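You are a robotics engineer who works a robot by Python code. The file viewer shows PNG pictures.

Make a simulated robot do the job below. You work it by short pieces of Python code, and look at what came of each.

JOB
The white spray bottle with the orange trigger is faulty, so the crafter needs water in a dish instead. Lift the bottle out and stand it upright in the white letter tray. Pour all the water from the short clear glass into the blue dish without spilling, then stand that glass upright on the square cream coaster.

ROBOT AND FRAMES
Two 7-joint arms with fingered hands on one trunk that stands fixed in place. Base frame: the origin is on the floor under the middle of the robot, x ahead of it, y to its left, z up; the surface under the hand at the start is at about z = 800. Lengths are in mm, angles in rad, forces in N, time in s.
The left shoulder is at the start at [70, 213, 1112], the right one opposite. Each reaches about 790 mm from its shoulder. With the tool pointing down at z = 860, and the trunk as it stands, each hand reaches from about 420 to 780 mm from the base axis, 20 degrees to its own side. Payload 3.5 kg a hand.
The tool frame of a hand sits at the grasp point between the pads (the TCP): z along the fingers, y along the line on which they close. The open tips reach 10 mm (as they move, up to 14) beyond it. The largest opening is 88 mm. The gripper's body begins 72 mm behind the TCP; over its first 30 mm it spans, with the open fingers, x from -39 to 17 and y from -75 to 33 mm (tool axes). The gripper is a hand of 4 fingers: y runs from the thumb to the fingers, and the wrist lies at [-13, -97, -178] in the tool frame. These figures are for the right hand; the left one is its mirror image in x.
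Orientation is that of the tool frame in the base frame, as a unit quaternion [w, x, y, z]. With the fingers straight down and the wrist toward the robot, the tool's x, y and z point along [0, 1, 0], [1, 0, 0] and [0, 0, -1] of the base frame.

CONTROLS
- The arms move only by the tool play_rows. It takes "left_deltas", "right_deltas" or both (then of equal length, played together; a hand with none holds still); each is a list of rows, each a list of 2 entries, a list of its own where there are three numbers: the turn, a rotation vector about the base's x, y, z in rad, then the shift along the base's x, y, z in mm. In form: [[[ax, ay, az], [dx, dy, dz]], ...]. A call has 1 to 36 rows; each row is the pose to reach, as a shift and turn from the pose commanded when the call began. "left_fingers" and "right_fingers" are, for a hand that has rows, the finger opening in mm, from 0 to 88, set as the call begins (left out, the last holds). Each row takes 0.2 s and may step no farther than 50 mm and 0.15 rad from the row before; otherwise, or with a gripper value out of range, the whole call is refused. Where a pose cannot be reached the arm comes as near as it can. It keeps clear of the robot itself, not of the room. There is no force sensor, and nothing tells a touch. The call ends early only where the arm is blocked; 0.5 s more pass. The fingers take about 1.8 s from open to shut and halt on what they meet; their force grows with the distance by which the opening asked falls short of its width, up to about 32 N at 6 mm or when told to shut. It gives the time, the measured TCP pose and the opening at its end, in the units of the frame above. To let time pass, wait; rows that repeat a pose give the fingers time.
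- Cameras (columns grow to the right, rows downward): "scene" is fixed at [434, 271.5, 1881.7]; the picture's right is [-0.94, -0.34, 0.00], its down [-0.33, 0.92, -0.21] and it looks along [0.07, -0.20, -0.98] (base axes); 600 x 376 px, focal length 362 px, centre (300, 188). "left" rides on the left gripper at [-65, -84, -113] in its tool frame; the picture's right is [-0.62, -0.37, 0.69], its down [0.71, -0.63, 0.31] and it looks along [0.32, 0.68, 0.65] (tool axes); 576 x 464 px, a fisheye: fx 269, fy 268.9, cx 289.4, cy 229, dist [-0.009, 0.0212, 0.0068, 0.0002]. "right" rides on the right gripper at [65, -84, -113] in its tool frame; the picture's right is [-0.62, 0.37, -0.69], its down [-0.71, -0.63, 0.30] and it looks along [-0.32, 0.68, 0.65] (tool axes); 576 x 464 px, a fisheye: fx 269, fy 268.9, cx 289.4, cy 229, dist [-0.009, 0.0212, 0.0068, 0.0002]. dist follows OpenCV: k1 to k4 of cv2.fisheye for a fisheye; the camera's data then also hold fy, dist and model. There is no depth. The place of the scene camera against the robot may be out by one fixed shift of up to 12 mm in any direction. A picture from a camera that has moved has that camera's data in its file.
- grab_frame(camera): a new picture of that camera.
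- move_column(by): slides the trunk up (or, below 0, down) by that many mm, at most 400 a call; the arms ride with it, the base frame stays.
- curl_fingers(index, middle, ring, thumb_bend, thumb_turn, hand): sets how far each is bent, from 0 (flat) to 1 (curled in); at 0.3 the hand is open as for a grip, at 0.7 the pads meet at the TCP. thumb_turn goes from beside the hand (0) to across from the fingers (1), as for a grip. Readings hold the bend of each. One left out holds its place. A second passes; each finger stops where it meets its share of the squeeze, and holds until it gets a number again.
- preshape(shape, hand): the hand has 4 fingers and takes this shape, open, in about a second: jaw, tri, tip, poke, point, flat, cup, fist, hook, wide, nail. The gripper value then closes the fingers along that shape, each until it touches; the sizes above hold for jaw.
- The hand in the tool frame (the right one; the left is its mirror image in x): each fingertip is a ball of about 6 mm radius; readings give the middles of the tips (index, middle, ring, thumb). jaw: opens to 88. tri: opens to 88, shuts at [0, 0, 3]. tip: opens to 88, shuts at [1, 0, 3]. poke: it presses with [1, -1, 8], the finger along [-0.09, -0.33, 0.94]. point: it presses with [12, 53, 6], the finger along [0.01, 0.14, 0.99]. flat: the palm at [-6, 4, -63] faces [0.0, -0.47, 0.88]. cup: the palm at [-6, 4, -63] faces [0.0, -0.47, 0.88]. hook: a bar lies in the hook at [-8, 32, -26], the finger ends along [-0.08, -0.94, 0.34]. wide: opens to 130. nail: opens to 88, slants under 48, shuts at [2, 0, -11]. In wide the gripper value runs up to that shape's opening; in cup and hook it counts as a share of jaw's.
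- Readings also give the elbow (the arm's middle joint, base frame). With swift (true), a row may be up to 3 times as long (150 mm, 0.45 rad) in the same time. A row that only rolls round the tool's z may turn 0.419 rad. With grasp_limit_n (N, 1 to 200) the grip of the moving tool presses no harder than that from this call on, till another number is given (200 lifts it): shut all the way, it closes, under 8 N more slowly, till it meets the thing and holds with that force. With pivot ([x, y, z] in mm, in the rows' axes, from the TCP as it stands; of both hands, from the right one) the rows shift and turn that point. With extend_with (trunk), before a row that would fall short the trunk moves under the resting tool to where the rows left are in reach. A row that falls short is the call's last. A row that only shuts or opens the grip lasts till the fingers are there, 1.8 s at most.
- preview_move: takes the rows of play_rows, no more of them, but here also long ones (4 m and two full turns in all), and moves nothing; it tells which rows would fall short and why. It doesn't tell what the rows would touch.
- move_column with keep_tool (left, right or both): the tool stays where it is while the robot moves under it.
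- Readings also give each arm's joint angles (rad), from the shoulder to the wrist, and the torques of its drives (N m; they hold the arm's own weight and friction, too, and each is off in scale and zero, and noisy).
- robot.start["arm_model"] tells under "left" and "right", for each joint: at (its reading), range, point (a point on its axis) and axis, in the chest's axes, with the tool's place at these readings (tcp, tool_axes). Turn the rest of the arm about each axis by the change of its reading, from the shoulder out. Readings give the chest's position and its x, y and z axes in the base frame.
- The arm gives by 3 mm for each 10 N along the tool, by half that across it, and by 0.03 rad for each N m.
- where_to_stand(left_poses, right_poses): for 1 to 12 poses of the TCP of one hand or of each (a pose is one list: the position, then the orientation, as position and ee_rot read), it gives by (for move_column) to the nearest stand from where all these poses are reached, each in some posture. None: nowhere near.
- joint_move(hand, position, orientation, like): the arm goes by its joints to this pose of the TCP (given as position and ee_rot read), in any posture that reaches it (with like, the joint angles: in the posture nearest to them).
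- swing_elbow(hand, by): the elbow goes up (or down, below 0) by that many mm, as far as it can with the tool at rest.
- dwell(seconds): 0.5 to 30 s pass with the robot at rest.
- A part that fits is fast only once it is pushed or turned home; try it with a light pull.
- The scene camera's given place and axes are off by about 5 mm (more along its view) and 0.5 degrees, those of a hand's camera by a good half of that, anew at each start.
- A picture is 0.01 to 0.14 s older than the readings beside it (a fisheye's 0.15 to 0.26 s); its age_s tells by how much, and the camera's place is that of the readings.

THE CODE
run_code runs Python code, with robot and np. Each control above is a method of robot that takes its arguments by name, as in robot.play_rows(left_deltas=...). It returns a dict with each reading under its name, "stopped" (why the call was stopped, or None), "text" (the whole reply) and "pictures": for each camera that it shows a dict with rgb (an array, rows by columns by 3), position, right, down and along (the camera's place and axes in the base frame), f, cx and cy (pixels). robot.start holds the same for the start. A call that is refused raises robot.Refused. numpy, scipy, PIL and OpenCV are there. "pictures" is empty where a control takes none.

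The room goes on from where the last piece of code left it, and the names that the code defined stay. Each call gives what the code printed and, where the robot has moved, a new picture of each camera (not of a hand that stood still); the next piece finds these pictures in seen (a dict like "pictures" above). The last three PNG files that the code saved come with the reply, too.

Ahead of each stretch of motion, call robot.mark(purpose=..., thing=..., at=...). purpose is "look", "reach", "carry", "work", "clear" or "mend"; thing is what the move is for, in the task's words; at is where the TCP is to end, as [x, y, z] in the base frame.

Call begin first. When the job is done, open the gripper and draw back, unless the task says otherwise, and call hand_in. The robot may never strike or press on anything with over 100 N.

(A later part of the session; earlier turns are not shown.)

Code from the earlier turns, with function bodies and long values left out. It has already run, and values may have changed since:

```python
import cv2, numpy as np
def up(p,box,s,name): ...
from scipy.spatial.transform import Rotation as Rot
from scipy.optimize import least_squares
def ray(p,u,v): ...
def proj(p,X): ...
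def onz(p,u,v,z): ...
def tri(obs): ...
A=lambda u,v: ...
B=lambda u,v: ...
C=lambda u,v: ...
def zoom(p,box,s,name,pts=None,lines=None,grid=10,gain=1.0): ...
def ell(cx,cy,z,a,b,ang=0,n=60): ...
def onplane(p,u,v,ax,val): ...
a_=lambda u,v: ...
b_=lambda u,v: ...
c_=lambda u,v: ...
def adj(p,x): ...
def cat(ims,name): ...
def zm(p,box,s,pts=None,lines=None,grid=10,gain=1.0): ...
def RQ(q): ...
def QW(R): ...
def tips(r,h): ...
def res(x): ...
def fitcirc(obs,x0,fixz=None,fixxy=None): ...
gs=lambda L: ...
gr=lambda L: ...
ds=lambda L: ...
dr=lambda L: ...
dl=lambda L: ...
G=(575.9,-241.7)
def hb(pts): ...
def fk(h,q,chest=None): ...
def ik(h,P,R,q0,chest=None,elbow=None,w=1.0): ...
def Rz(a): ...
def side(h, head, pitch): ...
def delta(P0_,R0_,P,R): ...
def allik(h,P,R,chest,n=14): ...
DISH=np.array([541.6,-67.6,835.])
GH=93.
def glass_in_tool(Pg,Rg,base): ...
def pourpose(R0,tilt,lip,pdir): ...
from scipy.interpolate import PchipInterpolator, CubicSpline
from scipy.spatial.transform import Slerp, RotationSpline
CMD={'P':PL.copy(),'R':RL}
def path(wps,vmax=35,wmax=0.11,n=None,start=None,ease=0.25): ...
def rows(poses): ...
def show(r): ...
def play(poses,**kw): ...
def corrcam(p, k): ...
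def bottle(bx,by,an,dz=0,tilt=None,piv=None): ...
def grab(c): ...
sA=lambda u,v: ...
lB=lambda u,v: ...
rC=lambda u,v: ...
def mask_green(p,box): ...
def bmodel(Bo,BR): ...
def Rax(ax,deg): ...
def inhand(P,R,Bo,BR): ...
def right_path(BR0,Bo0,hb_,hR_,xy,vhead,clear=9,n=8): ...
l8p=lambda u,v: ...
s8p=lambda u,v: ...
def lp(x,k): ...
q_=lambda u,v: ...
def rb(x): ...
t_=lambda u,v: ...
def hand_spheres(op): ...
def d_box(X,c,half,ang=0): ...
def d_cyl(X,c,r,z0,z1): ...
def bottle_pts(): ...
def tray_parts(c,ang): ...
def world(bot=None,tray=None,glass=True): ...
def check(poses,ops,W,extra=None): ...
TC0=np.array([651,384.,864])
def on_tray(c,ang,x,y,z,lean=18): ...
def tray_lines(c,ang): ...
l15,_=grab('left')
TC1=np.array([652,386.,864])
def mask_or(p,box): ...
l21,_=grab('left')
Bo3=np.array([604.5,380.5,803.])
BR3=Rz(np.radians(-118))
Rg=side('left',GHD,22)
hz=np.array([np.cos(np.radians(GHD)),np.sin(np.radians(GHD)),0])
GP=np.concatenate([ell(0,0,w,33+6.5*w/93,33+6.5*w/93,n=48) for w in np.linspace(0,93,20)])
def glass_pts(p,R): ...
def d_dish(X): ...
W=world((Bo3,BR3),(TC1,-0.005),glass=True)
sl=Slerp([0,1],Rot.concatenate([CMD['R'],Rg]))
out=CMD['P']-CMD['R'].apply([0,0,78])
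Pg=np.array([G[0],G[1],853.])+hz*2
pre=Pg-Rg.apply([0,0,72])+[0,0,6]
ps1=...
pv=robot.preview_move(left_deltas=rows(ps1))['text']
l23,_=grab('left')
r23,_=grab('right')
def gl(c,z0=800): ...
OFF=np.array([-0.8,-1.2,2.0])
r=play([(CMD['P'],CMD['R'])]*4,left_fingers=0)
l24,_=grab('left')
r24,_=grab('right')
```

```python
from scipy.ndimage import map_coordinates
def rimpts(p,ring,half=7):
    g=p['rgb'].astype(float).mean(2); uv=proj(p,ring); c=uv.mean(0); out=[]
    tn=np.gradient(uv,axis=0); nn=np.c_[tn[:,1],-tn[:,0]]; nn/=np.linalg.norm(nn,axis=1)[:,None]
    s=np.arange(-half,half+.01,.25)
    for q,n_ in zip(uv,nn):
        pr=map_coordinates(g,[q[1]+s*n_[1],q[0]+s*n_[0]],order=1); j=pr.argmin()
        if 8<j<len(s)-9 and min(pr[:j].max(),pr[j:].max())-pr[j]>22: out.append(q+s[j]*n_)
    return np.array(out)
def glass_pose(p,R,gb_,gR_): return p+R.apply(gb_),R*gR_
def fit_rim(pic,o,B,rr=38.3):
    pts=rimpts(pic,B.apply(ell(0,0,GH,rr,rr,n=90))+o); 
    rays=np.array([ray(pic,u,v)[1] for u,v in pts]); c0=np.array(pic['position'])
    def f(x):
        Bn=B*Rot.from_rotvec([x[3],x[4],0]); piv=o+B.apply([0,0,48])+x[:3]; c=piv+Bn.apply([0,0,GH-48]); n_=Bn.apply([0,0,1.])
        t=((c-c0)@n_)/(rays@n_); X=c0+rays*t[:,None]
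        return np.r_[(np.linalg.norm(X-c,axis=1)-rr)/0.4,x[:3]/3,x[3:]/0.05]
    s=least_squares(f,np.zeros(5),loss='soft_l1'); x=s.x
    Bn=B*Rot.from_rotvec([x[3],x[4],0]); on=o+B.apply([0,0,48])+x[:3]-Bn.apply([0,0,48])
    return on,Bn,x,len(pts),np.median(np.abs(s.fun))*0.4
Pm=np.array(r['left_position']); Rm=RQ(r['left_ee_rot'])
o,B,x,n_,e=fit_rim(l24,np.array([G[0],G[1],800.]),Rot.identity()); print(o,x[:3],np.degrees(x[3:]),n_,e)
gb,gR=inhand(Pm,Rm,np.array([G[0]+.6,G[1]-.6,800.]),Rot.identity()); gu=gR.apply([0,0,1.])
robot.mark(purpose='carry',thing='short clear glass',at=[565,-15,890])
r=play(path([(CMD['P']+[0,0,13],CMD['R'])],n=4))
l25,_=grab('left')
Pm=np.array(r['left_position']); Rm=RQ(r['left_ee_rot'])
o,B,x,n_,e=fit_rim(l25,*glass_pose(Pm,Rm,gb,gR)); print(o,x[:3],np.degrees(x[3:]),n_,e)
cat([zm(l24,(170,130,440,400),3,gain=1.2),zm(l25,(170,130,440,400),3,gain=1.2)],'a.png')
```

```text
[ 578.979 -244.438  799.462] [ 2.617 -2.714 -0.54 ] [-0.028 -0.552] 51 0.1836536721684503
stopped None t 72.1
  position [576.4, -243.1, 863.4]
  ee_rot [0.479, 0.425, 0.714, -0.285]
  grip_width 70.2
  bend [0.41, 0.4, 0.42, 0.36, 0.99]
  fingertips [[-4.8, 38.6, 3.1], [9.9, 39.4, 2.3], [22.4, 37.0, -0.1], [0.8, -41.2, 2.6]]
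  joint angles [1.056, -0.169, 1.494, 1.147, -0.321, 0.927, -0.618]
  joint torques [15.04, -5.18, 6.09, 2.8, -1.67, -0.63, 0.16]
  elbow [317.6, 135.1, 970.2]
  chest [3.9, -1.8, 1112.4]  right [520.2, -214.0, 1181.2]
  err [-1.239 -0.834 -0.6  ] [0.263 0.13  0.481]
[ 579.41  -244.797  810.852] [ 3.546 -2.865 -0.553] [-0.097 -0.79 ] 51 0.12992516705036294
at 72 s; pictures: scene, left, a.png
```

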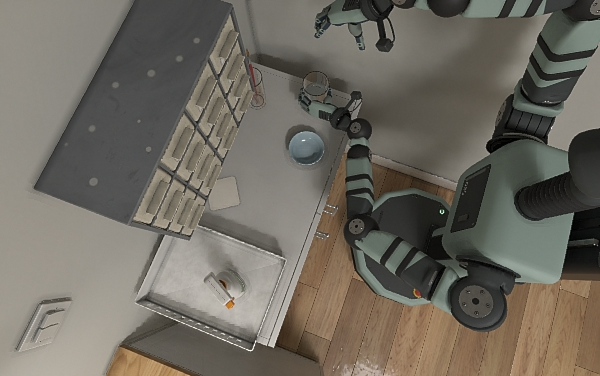

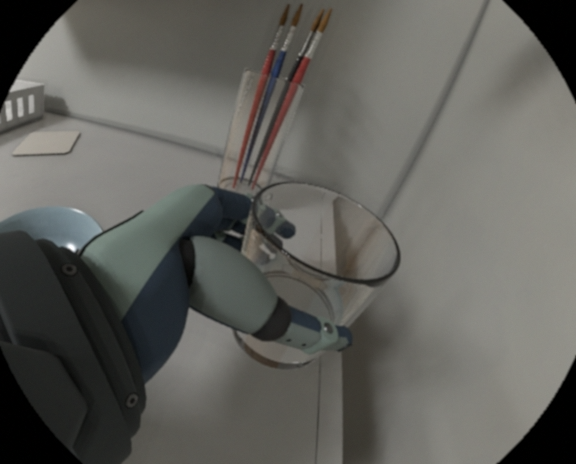

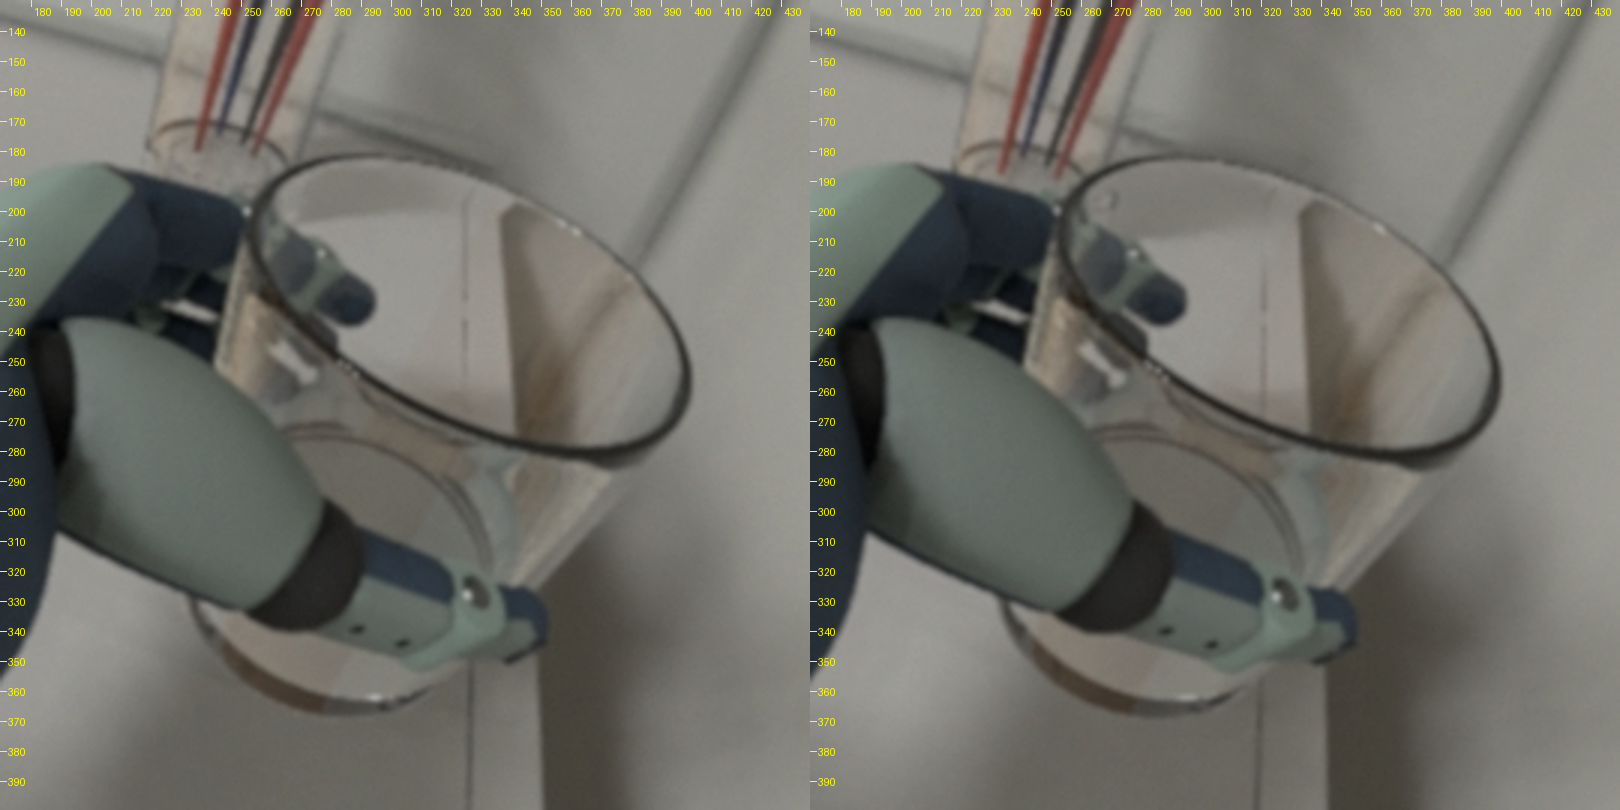

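```python
def gpose(h,tilt,lip,pd):
    # glass upright with the hand at heading h, then tipped about its lip toward pd
    R0=side('left',h,22); B0=R0*gR; R0=Rot.align_vectors([[0,0,1.]],[B0.apply([0,0,1.])])[0]*R0
    d=np.array([np.cos(np.radians(pd)),np.sin(np.radians(pd)),0]); R=Rot.from_rotvec(np.cross([0,0,1.],d)*np.radians(tilt))*R0
    liptool=gb+gu*GH+R0.inv().apply(d*38.5)
    return np.array(lip,float)-R.apply(liptool),R
def glass_pts(p,R): return R.apply(gR.apply(GP)+gb)+p
PH,PD=-56,-98; d=np.array([np.cos(np.radians(PD)),np.sin(np.radians(PD)),0])
zl=PchipInterpolator([0,25,45,58,70,90,112],[950,925,889,873,863,854,852])
def pour(t): return gpose(PH,t,np.r_[DISH[:2],zl(t)]-d*14,PD)
OFF=np.array([-1.0,-0.6,0.0])
cm=lambda pr:(pr[0]-OFF,pr[1])
up1=(np.array([575,-228,903.]),Rg); mid=(np.array([567,-120,912.]),side('left',-59,22))
psA=path([cm(up1),cm(mid),cm(pour(8)),cm(pour(25)),cm(pour(44))],vmax=20,wmax=0.085,ease=0.2); print(len(psA))
tl=np.r_[np.cumsum([1.5,3,3,2.5]+[1.8]*20+[2.5,3,3.5,4,4,4,4,3,2])+44]; print(tl,len(tl))
psB=[cm(pour(t)) for t in tl]
W=world((Bo3,BR3),(TC1,-0.005),glass=False)
for ps_ in(psA,psB):
    check(ps_,72,W); print('glass-dish',[round(d_dish(glass_pts(p,R)).min()) for p,R in ps_])
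COA=np.array([734,144.5,803.5])
print(robot.preview_move(left_deltas=rows(psA[::2]+psB[::3]+[psB[-1]]))['text'].split('\n')[0])
```

```text
26
[ 45.5  48.5  51.5  54.   55.8  57.6  59.4  61.2  63.   64.8  66.6  68.4  70.2  72.   73.8  75.6  77.4  79.2  81.   82.8  84.6  86.4  88.2  90.   92.5  95.5
  99.  103.  107.  111.  115.  118.  120. ] 33
{'table': (36.2, 0, [23.0, 42.0, 3.0]), 'dish': (21.2, 25, [0.0, -42.0, 3.0])}
glass-dish [87, 86, 85, 83, 71, 54, 38, 26, 23, 24, 24, 23, 23, 23, 22, 18, 15, 12, 9, 11, 14, 15, 15, 15, 14, 14]
{'table': (32.1, 32, [-68.0, -88.0, -118.0]), 'dish': (12.7, 10, [0.0, -42.0, 3.0])}
glass-dish [14, 14, 14, 14, 14, 14, 14, 14, 14, 14, 14, 14, 15, 15, 15, 16, 16, 16, 17, 17, 18, 18, 19, 20, 21, 22, 24, 26, 28, 30, 32, 33, 34]
every row is in reach
at 72 s; pictures: scene
```

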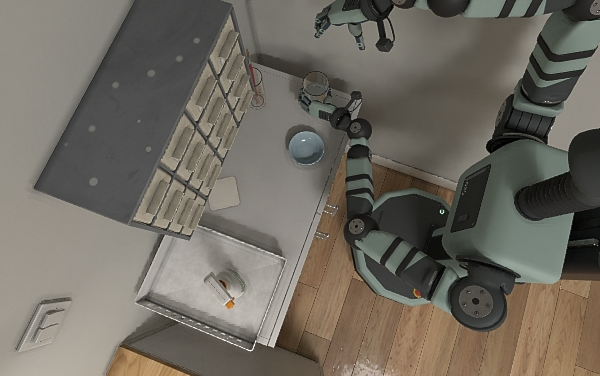

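```python
zl=PchipInterpolator([0,25,45,58,70,90,112],[958,930,890,873,863,854,852])
psA=path([cm(up1),cm(mid),cm(pour(8)),cm(pour(25)),cm(pour(44))],vmax=20,wmax=0.085,ease=0.2)
print([round(d_dish(glass_pts(p,R)).min()) for p,R in psA])
r=play(psA)
l26,_=grab('left'); s26,_=grab('scene'); r26,_=grab('right')
def state(r):
    Pm=np.array(r['left_position']); Rm=RQ(r['left_ee_rot']); return glass_pose(Pm,Rm,gb,gR)
def glines(o,B): return [(B.apply(ell(0,0,93,38,38))+o,'blue'),(B.apply(ell(0,0,0,33,33))+o,'red'),(ell(*DISH,54,54),'yellow')]
o,B=state(r); ring=B.apply(ell(0,0,93,38,38,n=200))+o; print('lip',ring[ring[:,2].argmin()],'tilt',np.degrees(np.arccos(B.as_matrix()[2,2])))
print(fit_rim(l26,o,B)[2:])
cat([zm(l26,(170,130,480,440),3,lines=glines(o,B),gain=1.2),zm(r26,(10,150,150,300),6,lines=glines(o,B),gain=1.3)],'a.png')
```

```text
[87, 86, 85, 83, 71, 54, 37, 25, 23, 24, 25, 25, 26, 27, 27, 26, 22, 18, 14, 14, 16, 17, 17, 16, 15, 15]
stopped None t 77.6
  position [552.2, 1.5, 890.1]
  ee_rot [0.35, 0.56, 0.749, 0.051]
  grip_width 68.9
  bend [0.41, 0.41, 0.43, 0.37, 0.99]
  fingertips [[-5.1, 37.0, 5.0], [8.6, 38.3, 2.5], [23.4, 35.7, 0.3], [-0.6, -42.8, 3.1]]
  joint angles [1.381, 0.449, 1.253, 1.97, -0.22, 1.475, -1.0]
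  joint torques [14.58, -0.58, 6.98, 1.32, -1.16, 0.0, 0.09]
  elbow [342.4, 318.0, 1049.2]
  chest [3.5, 0.0, 1111.9]  right [519.1, -212.1, 1181.2]
  err [-1.328 -0.082  1.936] [ 0.097 -0.018 -0.163]
lip [543.407 -52.884 893.817] tilt 44.09806242647876
(array([ 1.284, -0.001, -2.918, -0.024, -0.011]), 48, np.float64(0.19873620919718604))
at 78 s; pictures: scene, left, a.png
```

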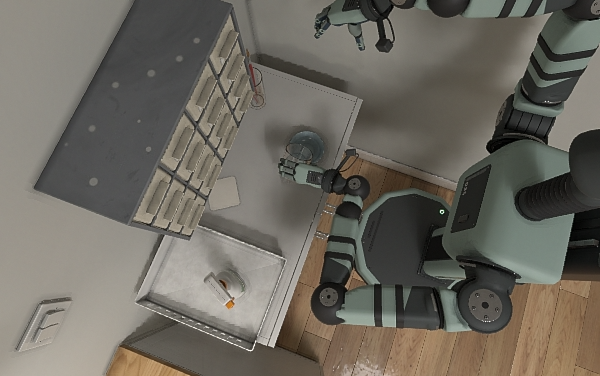

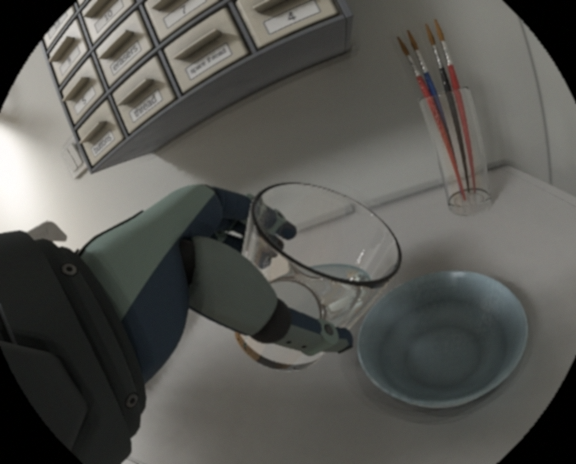

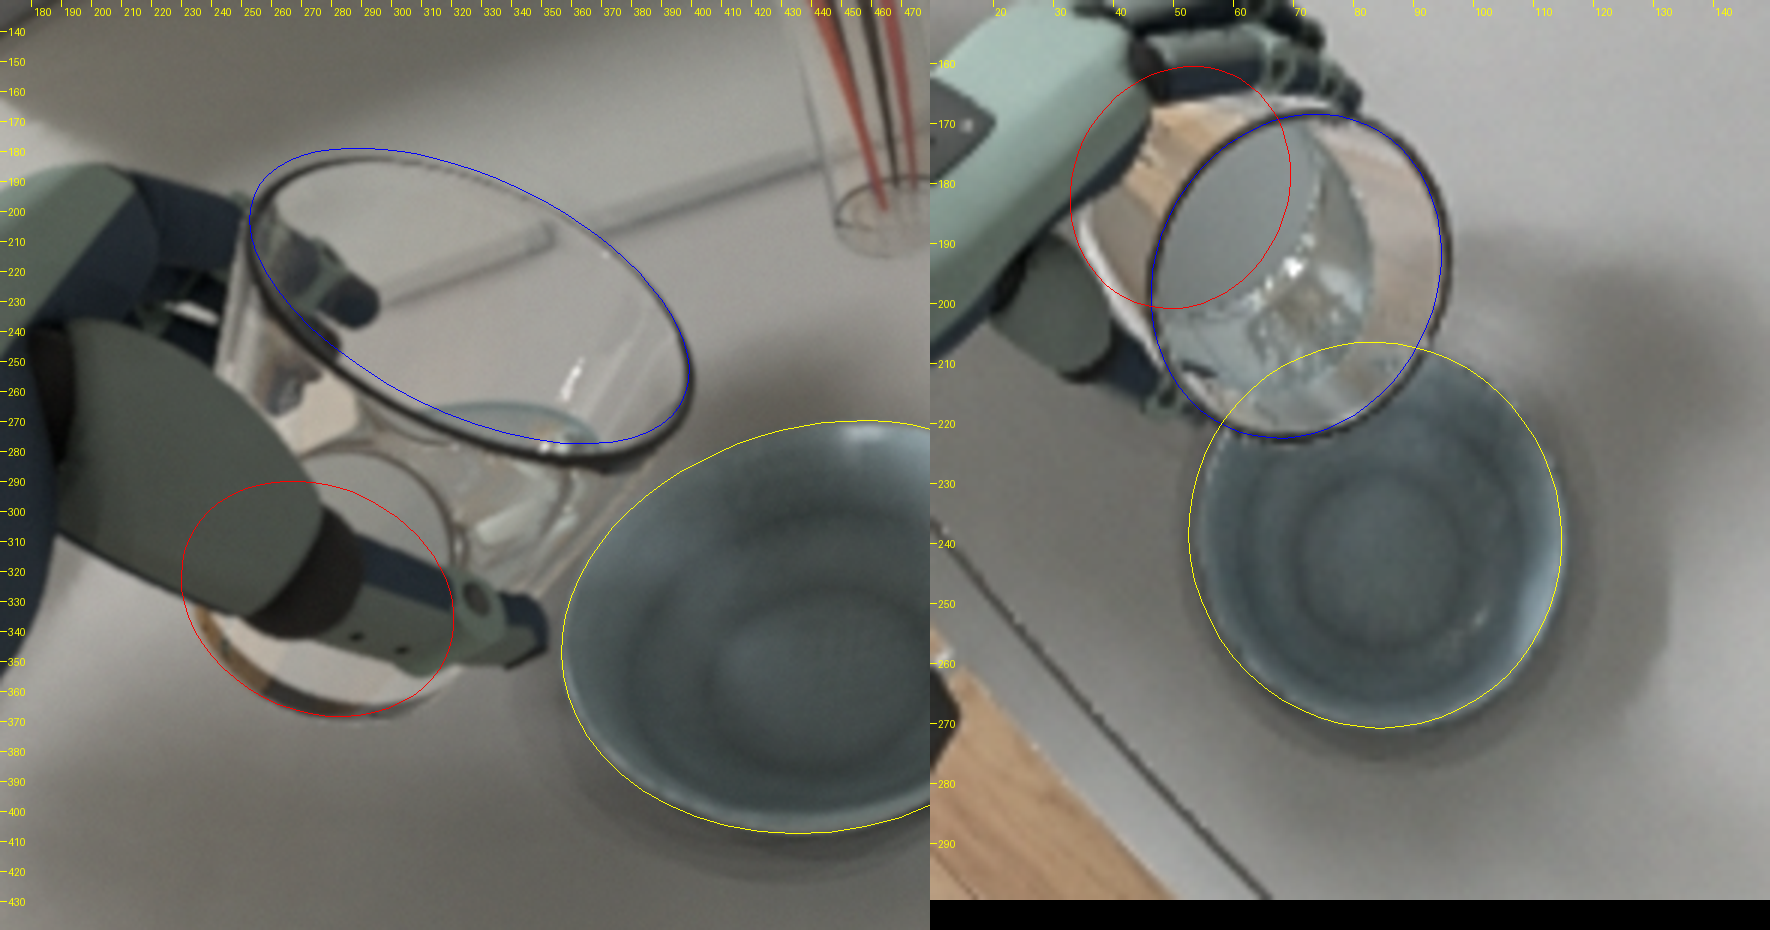

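```python
OFF=np.array([-1.2,-0.3,1.0])
tl=np.cumsum([1.5,3,3,2.5]+[1.8]*20+[2.2,2.6,3,3.2,3.2,3,2.5,1.5,0.8])+44; print(tl[-1],len(tl))
psB=[cm(pour(t)) for t in tl]; psB+=[psB[-1]]*3
pv=robot.preview_move(left_deltas=rows(psB))['text'].split('\n')[0]; print(pv); assert pv.startswith('every')
robot.mark(purpose='work',thing='pour the water from the short clear glass into the blue dish',at=(psB[-1][0]+OFF).round().tolist())
r=play(psB)
l27,_=grab('left'); s27,_=grab('scene'); r27,_=grab('right')
o,B=state(r); ring=B.apply(ell(0,0,93,38,38,n=200))+o; print('lip',ring[ring[:,2].argmin()],'tilt',np.degrees(np.arccos(B.as_matrix()[2,2])))
print(fit_rim(l27,o,B)[2:])
cat([zm(l27,(200,130,510,440),3,gain=1.3),zm(r27,(10,170,150,320),6,gain=1.4)],'a.png')
```

```text
111.99999999999999 33
every row is in reach
stopped None t 84.9
  position [548.9, -31.5, 901.1]
  ee_rot [0.041, 0.654, 0.566, 0.501]
  grip_width 68.3
  bend [0.42, 0.42, 0.44, 0.37, 0.99]
  fingertips [[-4.6, 37.2, 2.4], [8.3, 37.4, 3.1], [22.7, 34.8, 0.1], [-0.6, -42.8, 3.1]]
  joint angles [1.414, 0.024, 1.213, 1.662, 0.223, 1.876, -1.627]
  joint torques [14.13, -0.96, 6.2, 0.58, -0.43, 0.67, -0.03]
  elbow [360.7, 197.6, 1057.4]
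  chest [4.0, -2.0, 1112.9]  right [520.5, -213.5, 1179.8]
  err [-0.45  -1.63  -0.001] [-0.087 -0.069 -0.169]
lip [544.555 -55.356 851.494] tilt 111.92396697201335
(array([ 0.11 ,  3.332, -1.145, -0.048, -0.035]), 27, np.float64(0.12762952423990725))
at 85 s; pictures: scene, left, a.png
```

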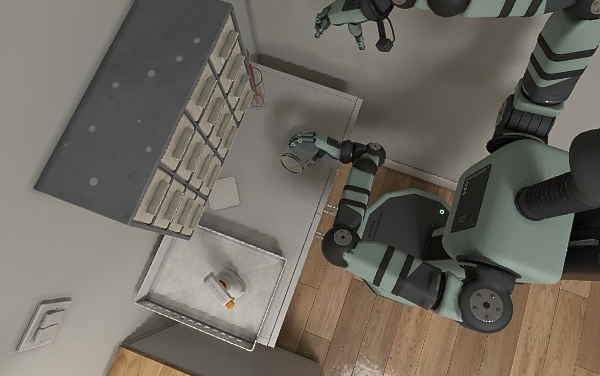

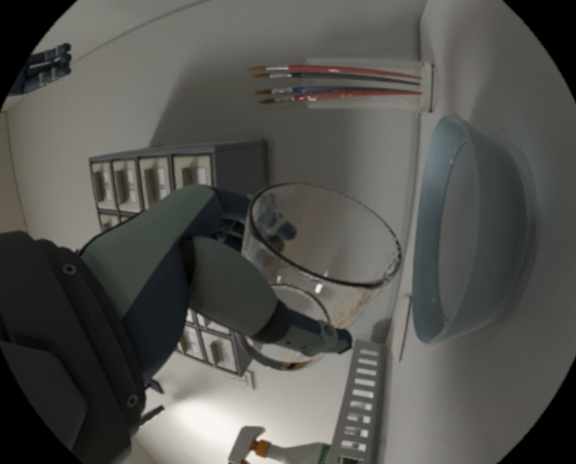

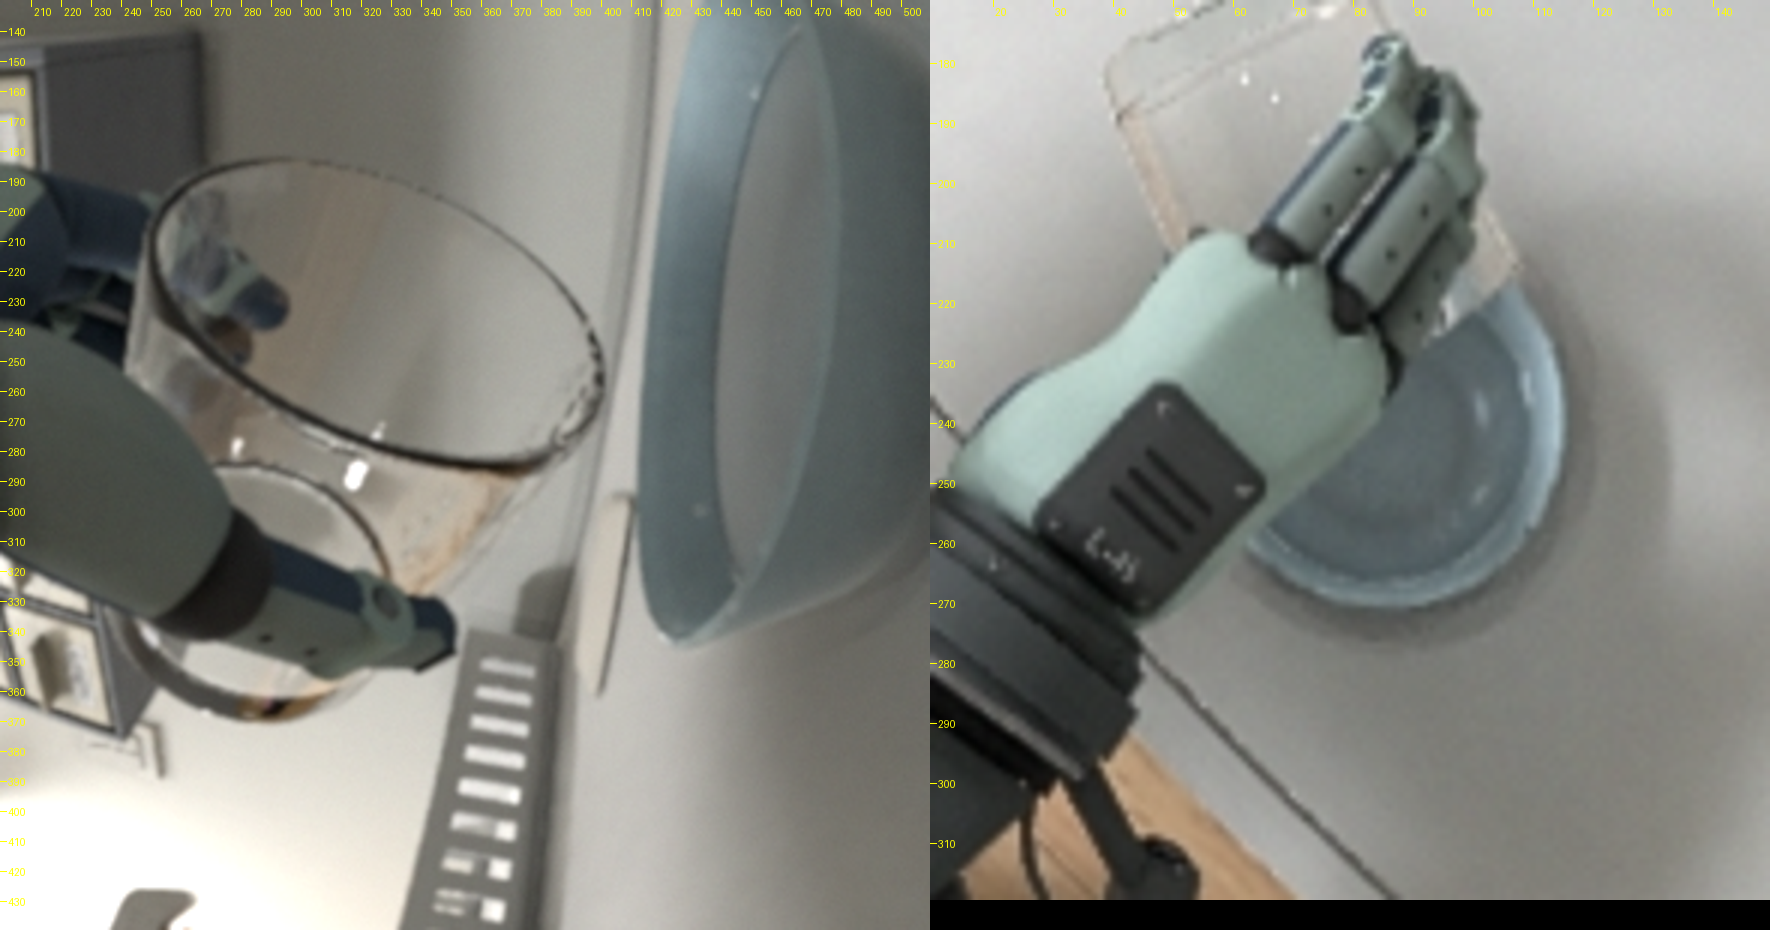

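```python
r=robot.dwell(seconds=1.2)
l28,_=grab('left')
CO=np.array([[747.9,208.7,803.3],[671,156.5,803.3],[719.2,81.2,803.3],[796.1,133.4,803.3]])
Lc=[(np.concatenate([np.linspace(CO[i],CO[(i+1)%4],10) for i in range(4)]),'red')]
cat([zm(l28,(230,160,480,390),3,gain=1.4),zm(l15,(325,90,460,190),4,lines=Lc,gain=1.3),zm(l21,(460,335,555,440),4,lines=Lc,gain=1.1)],'a.png')
Rc=side('left',-32,22); B0=Rc*gR; Rc=Rot.align_vectors([[0,0,1.]],[B0.apply([0,0,1.])])[0]*Rc
COA=np.r_[CO.mean(0)[:2],803.5]; Pc=COA-Rc.apply(gb); print(COA,Pc)
psC=path([cm(pour(90)),cm(pour(62)),(pour(35)[0]+[12,12,8],pour(35)[1]),(np.array([640,75,905.]),Slerp([0,1],Rot.concatenate([pour(0)[1],Rc]))(0.5)),(Pc+[-12,-8,32]-OFF,Rc),(Pc+[0,0,10]-OFF,Rc)],vmax=26,wmax=0.13,ease=0.18); print(len(psC))
check(psC,72,W); print([round(d_dish(glass_pts(p,R)).min()) for p,R in psC],[round(glass_pts(p,R)[:,2].min()) for p,R in psC])
print(robot.preview_move(left_deltas=rows(psC))['text'].split('\n')[0])
```

```text
[733.55 144.95 803.5 ] [735.061 144.313 855.5  ]
26
{'table': (34.2, 25, [23.0, 42.0, 3.0]), 'cab': (68.5, 22, [-68.0, -88.0, -118.0]), 'dish': (11.5, 7, [0.0, -42.0, 3.0]), 'trayR': (43.6, 25, [22.0, 15.0, -70.0])}
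[29, 27, 25, 22, 19, 17, 15, 13, 13, 16, 24, 30, 32, 34, 39, 46, 58, 77, 99, 123, 146, 169, 185, 193, 197, 198] [850, 850, 850, 850, 852, 851, 843, 835, 830, 830, 836, 843, 845, 845, 846, 848, 850, 853, 852, 850, 847, 841, 835, 824, 816, 812]
every row is in reach
at 88 s; pictures: scene, a.png
```

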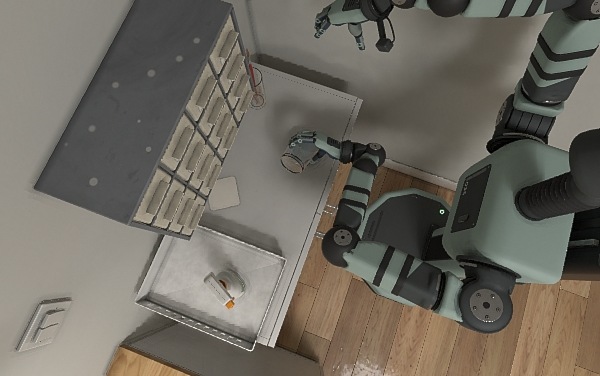

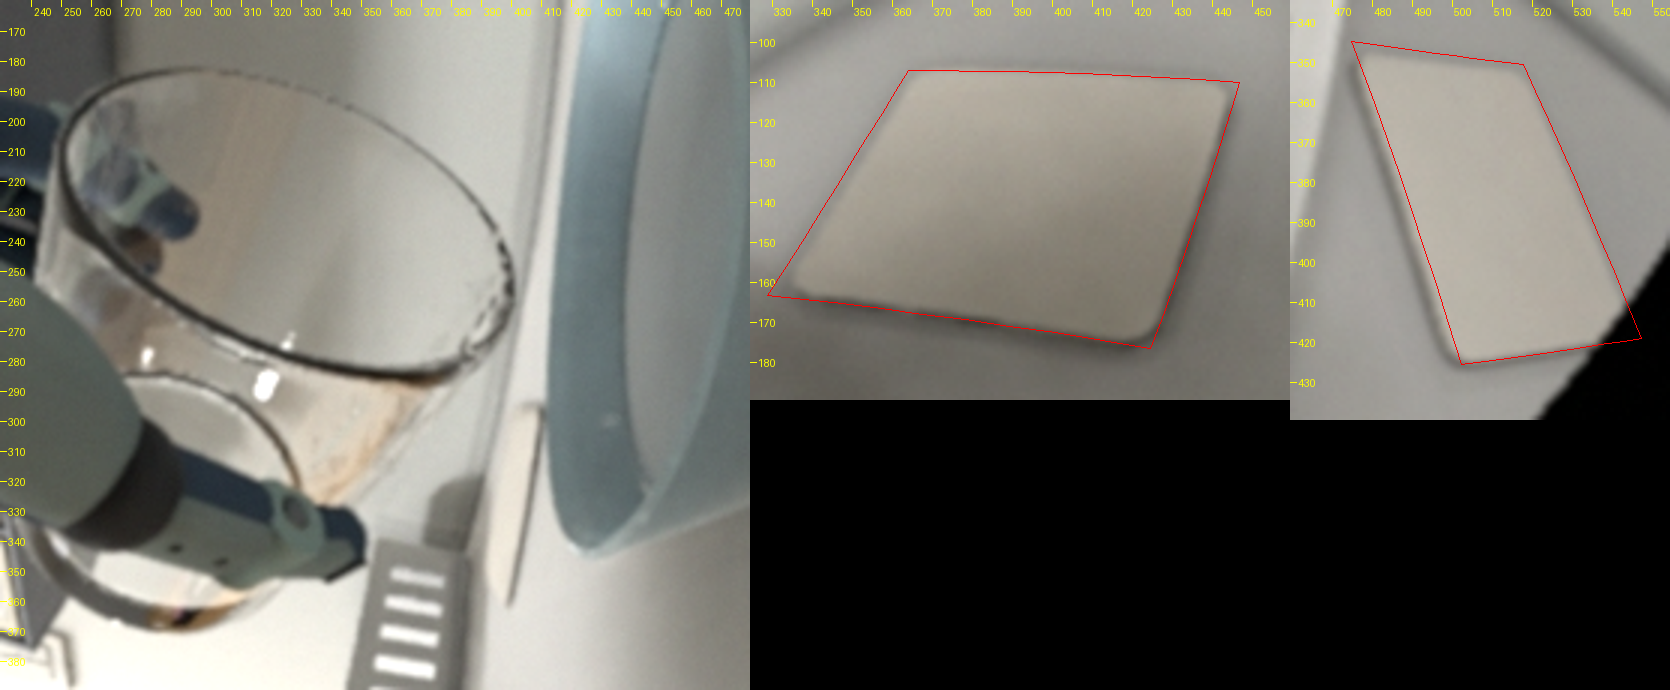

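```python
rz=lambda pr,dz:(pr[0]-OFF+[0,0,dz],pr[1])
psC=path([rz(pour(90),5),rz(pour(62),9),(pour(35)[0]+[12,12,12],pour(35)[1]),(np.array([640,75,908.]),Slerp([0,1],Rot.concatenate([pour(0)[1],Rc]))(0.5)),(Pc+[-12,-8,32]-OFF,Rc),(Pc+[0,0,10]-OFF,Rc)],vmax=26,wmax=0.13,ease=0.18)
check(psC,72,W); print(min(d_dish(glass_pts(p,R)).min() for p,R in psC))
pv=robot.preview_move(left_deltas=rows(psC))['text'].split('\n')[0]; print(pv); assert pv.startswith('every')
robot.mark(purpose='carry',thing='short clear glass',at=Pc.round().tolist())
r=play(psC)
l29,_=grab('left'); s29,_=grab('scene'); r29,_=grab('right')
o,B=state(r); print(o,B.apply([0,0,1.])); print(fit_rim(l29,o,B)[2:])
cat([zm(l29,(170,130,440,420),3,lines=glines(o,B)+Lc,gain=1.3),zm(r29,(30,40,150,290),4,lines=glines(o,B)[:2]+Lc,gain=1.4)],'a.png')
```

```text
{'table': (34.2, 25, [23.0, 42.0, 3.0]), 'cab': (68.5, 22, [-68.0, -88.0, -118.0]), 'dish': (19.6, 7, [0.0, -42.0, 3.0]), 'trayR': (43.6, 25, [22.0, 15.0, -70.0])}
21.08947655376843
every row is in reach
stopped None t 93.6
  position [735.5, 144.8, 865.3]
  ee_rot [0.535, 0.231, 0.799, -0.15]
  grip_width 68.3
  bend [0.42, 0.42, 0.44, 0.37, 0.99]
  fingertips [[-4.4, 37.2, 3.4], [8.3, 37.4, 3.1], [22.7, 34.8, 0.6], [0.0, -44.5, 3.0]]
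  joint angles [1.004, 0.483, 1.819, 1.267, -0.253, 0.843, -0.606]
  joint torques [17.24, 1.4, 6.49, 2.82, -1.59, -0.47, 0.09]
  elbow [304.9, 326.3, 970.1]
  chest [3.4, 0.7, 1111.8]  right [520.5, -211.6, 1181.2]
  err [-0.761  0.187  0.8  ] [0.315 0.126 0.037]
[733.874 145.722 813.308] [ 0.002 -0.005  1.   ]
(array([ 3.427, -2.476, -1.603, -0.038, -0.021]), 55, np.float64(0.2528041147869686))
at 94 s; pictures: scene, left, a.png
```

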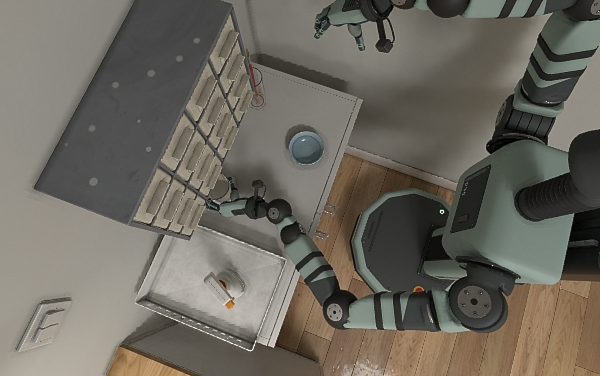

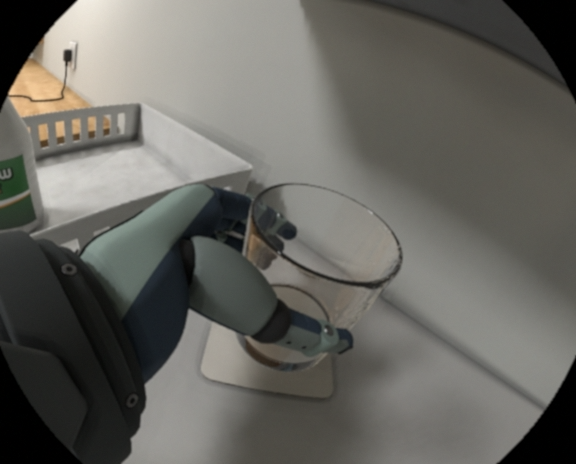

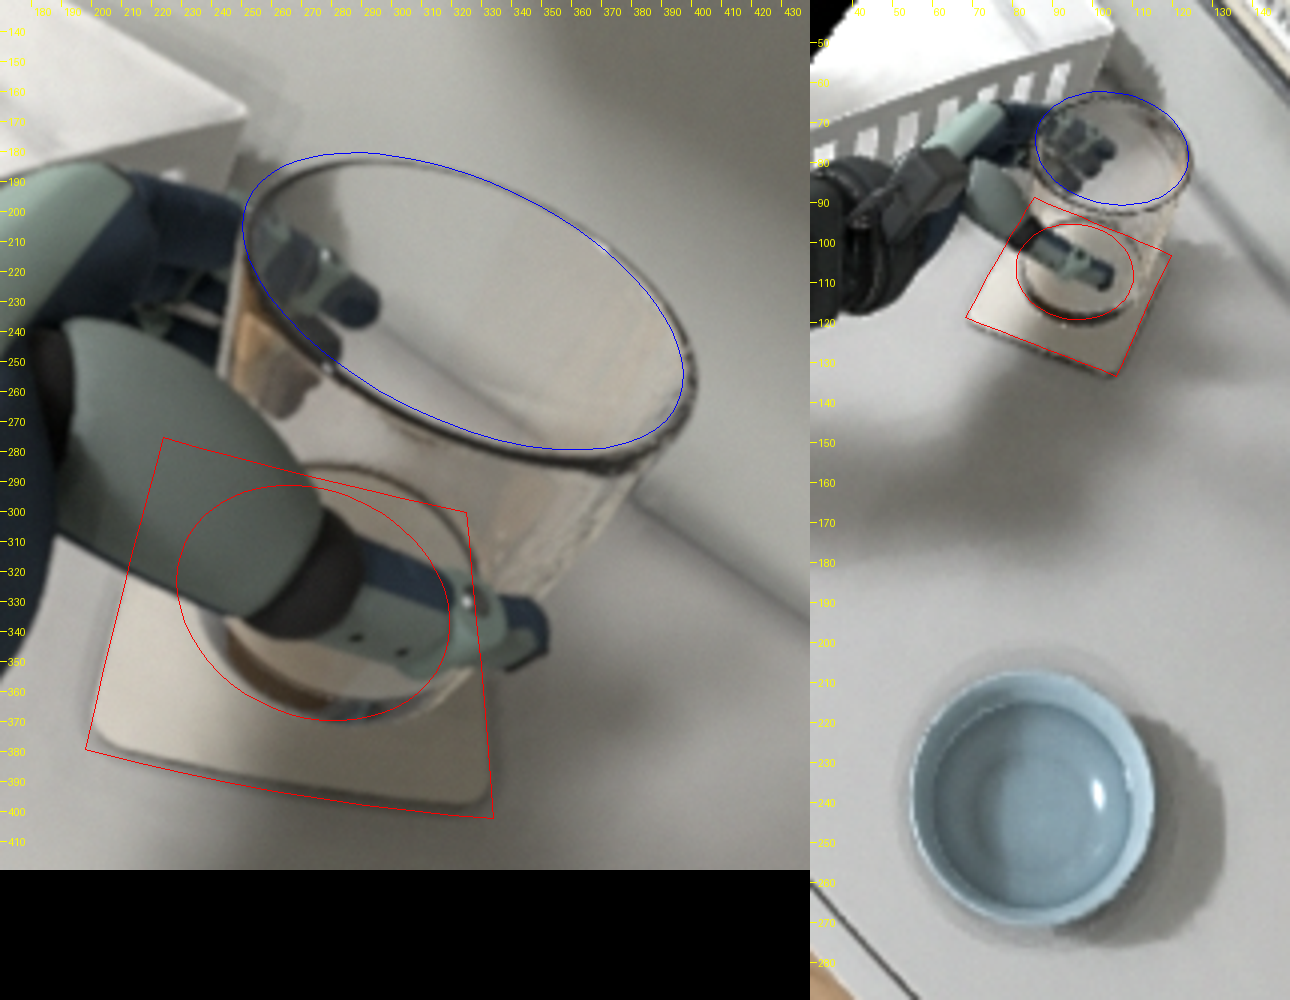

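```python
r=play(path([(CMD['P']+[-0.5,0,-10.5],CMD['R'])],n=5))
l30,_=grab('left'); o,B=state(r); print(o); print(fit_rim(l30,o,B)[2:])
```

```text
stopped None t 95.1
  position [734.7, 143.0, 855.5]
  ee_rot [0.535, 0.231, 0.799, -0.15]
  grip_width 68.3
  bend [0.42, 0.42, 0.44, 0.37, 0.99]
  fingertips [[-4.4, 37.2, 3.4], [8.3, 37.4, 3.1], [22.7, 34.8, 0.6], [0.0, -44.5, 3.0]]
  joint angles [0.997, 0.475, 1.798, 1.248, -0.276, 0.831, -0.602]
  joint torques [16.88, 1.62, 6.38, 3.0, -1.53, -0.6, 0.13]
  elbow [304.7, 321.6, 966.1]
  chest [3.4, 0.7, 1111.8]  right [520.6, -211.6, 1181.2]
  err [-1.061 -1.613  1.5  ] [0.315 0.126 0.037]
[733.074 143.922 803.508]
(array([ 4.1  , -1.297, -1.482, -0.035, -0.017]), 65, np.float64(0.22548255906026782))
at 95 s; pictures: scene, left
```

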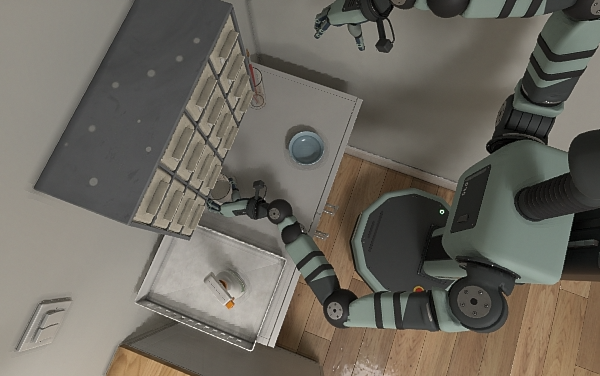

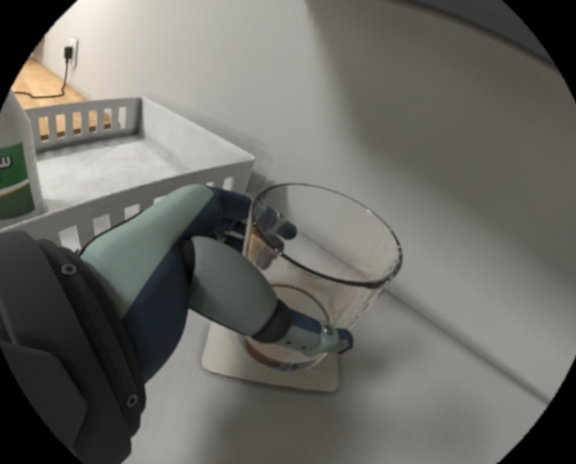

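```python
r=play(path([(CMD['P']+[0,0,-2.5],CMD['R'])],n=2))
l31,_=grab('left'); o,B=state(r); print(o); print(fit_rim(l31,o,B)[2:])
```

```text
stopped None t 95.7
  position [733.5, 143.0, 855.4]
  ee_rot [0.536, 0.231, 0.798, -0.15]
  grip_width 68.2
  bend [0.42, 0.42, 0.44, 0.37, 0.98]
  fingertips [[-4.4, 37.2, 3.4], [8.3, 37.4, 3.1], [22.7, 34.8, 0.6], [0.0, -44.5, 3.0]]
  joint angles [0.997, 0.473, 1.796, 1.237, -0.278, 0.822, -0.599]
  joint torques [13.92, 1.18, 4.82, 1.89, -1.11, -0.25, 0.09]
  elbow [304.5, 320.6, 969.9]
  chest [3.0, 0.5, 1111.9]  right [520.1, -211.8, 1181.4]
  err [-2.261 -1.613  3.9  ] [ 0.271 -0.027  0.029]
[732.013 143.882 803.403]
(array([ 4.331, -1.013, -2.187, -0.022, -0.011]), 65, np.float64(0.18594769911541442))
at 96 s; pictures: scene
```

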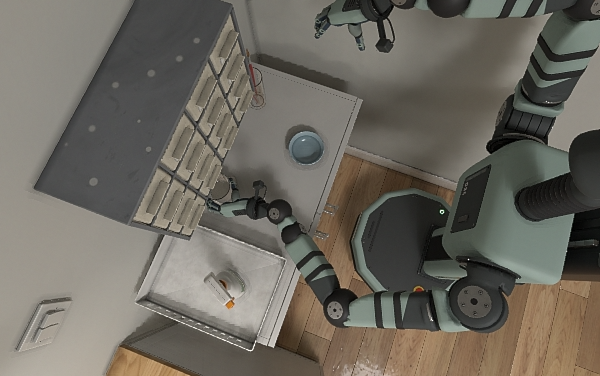

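```python
G=(734.,144.5); W=world((Bo3,BR3),(TC1,-0.005),glass=True)
out=CMD['P']-CMD['R'].apply([0,0,80])
end=np.array([560,150,985.])
psD=path([(out,CMD['R']),(end,side('left',-32,30))],vmax=28,wmax=0.1)
check([(CMD['P'],CMD['R'])]+psD,106,W); check(psD[2:],106,W)
pv=robot.preview_move(left_deltas=rows(psD))['text'].split('\n')[0]; print(pv); assert pv.startswith('every')
robot.mark(purpose='clear',thing='short clear glass',at=end.tolist())
r=play([(CMD['P'],CMD['R'])],left_fingers=106)
r=play(psD)
l32,_=grab('left'); s32,_=grab('scene'); r32,_=grab('right')
cat([zm(r32,(20,30,230,330),4,lines=gl(G,803.5)[:2]+Lc,gain=1.3),zm(s32,(120,50,370,360),4,lines=tray_lines(TC0,0),gain=1.2)],'a.png')
```

```text
{'table': (23.6, 0, [23.0, 59.0, -3.0]), 'glass': (5.2, 0, [0.0, -48.0, -38.0]), 'trayR': (-2.8, 4, [23.0, 61.0, -31.0])}
{'table': (36.3, 0, [23.0, 59.0, -3.0]), 'glass': (19.0, 0, [0.0, -59.0, -3.0]), 'trayR': (-2.8, 1, [23.0, 61.0, -31.0])}
every row is in reach
stopped None t 97.6
  position [733.9, 144.9, 853.6]
  ee_rot [0.536, 0.231, 0.798, -0.149]
  grip_width 105.4
  bend [0.25, 0.24, 0.23, 0.01, 1.0]
  fingertips [[-6.3, 58.0, -1.5], [9.0, 58.7, -2.0], [22.3, 59.7, -4.9], [-0.5, -58.4, -2.6]]
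  joint angles [0.995, 0.471, 1.792, 1.234, -0.278, 0.82, -0.597]
  joint torques [14.78, 1.68, 5.17, 2.14, -1.08, -0.3, 0.02]
  elbow [304.5, 320.6, 969.9]
  chest [3.0, 0.6, 1111.8]  right [520.4, -211.6, 1181.3]
  err [-1.861  0.287  2.1  ] [ 0.362 -0.053  0.09 ]
stopped None t 101.2
  position [559.1, 148.7, 987.4]
  ee_rot [0.482, 0.238, 0.832, -0.135]
  grip_width 105.3
  bend [0.24, 0.24, 0.23, 0.01, 1.0]
  fingertips [[-6.3, 58.0, -1.5], [9.0, 58.7, -2.0], [22.3, 59.7, -4.9], [-0.5, -58.4, -2.6]]
  joint angles [0.665, 0.67, 2.405, 2.241, 0.009, 1.552, -0.892]
  joint torques [10.73, 3.02, 4.2, 2.61, -0.51, -0.47, 0.05]
  elbow [236.4, 382.0, 934.7]
  chest [2.7, 1.1, 1112.9]  right [520.3, -211.5, 1181.4]
  err [-0.9 -1.3  2.4] [ 0.185 -0.223  0.232]
at 101 s; pictures: scene, left, a.png
```

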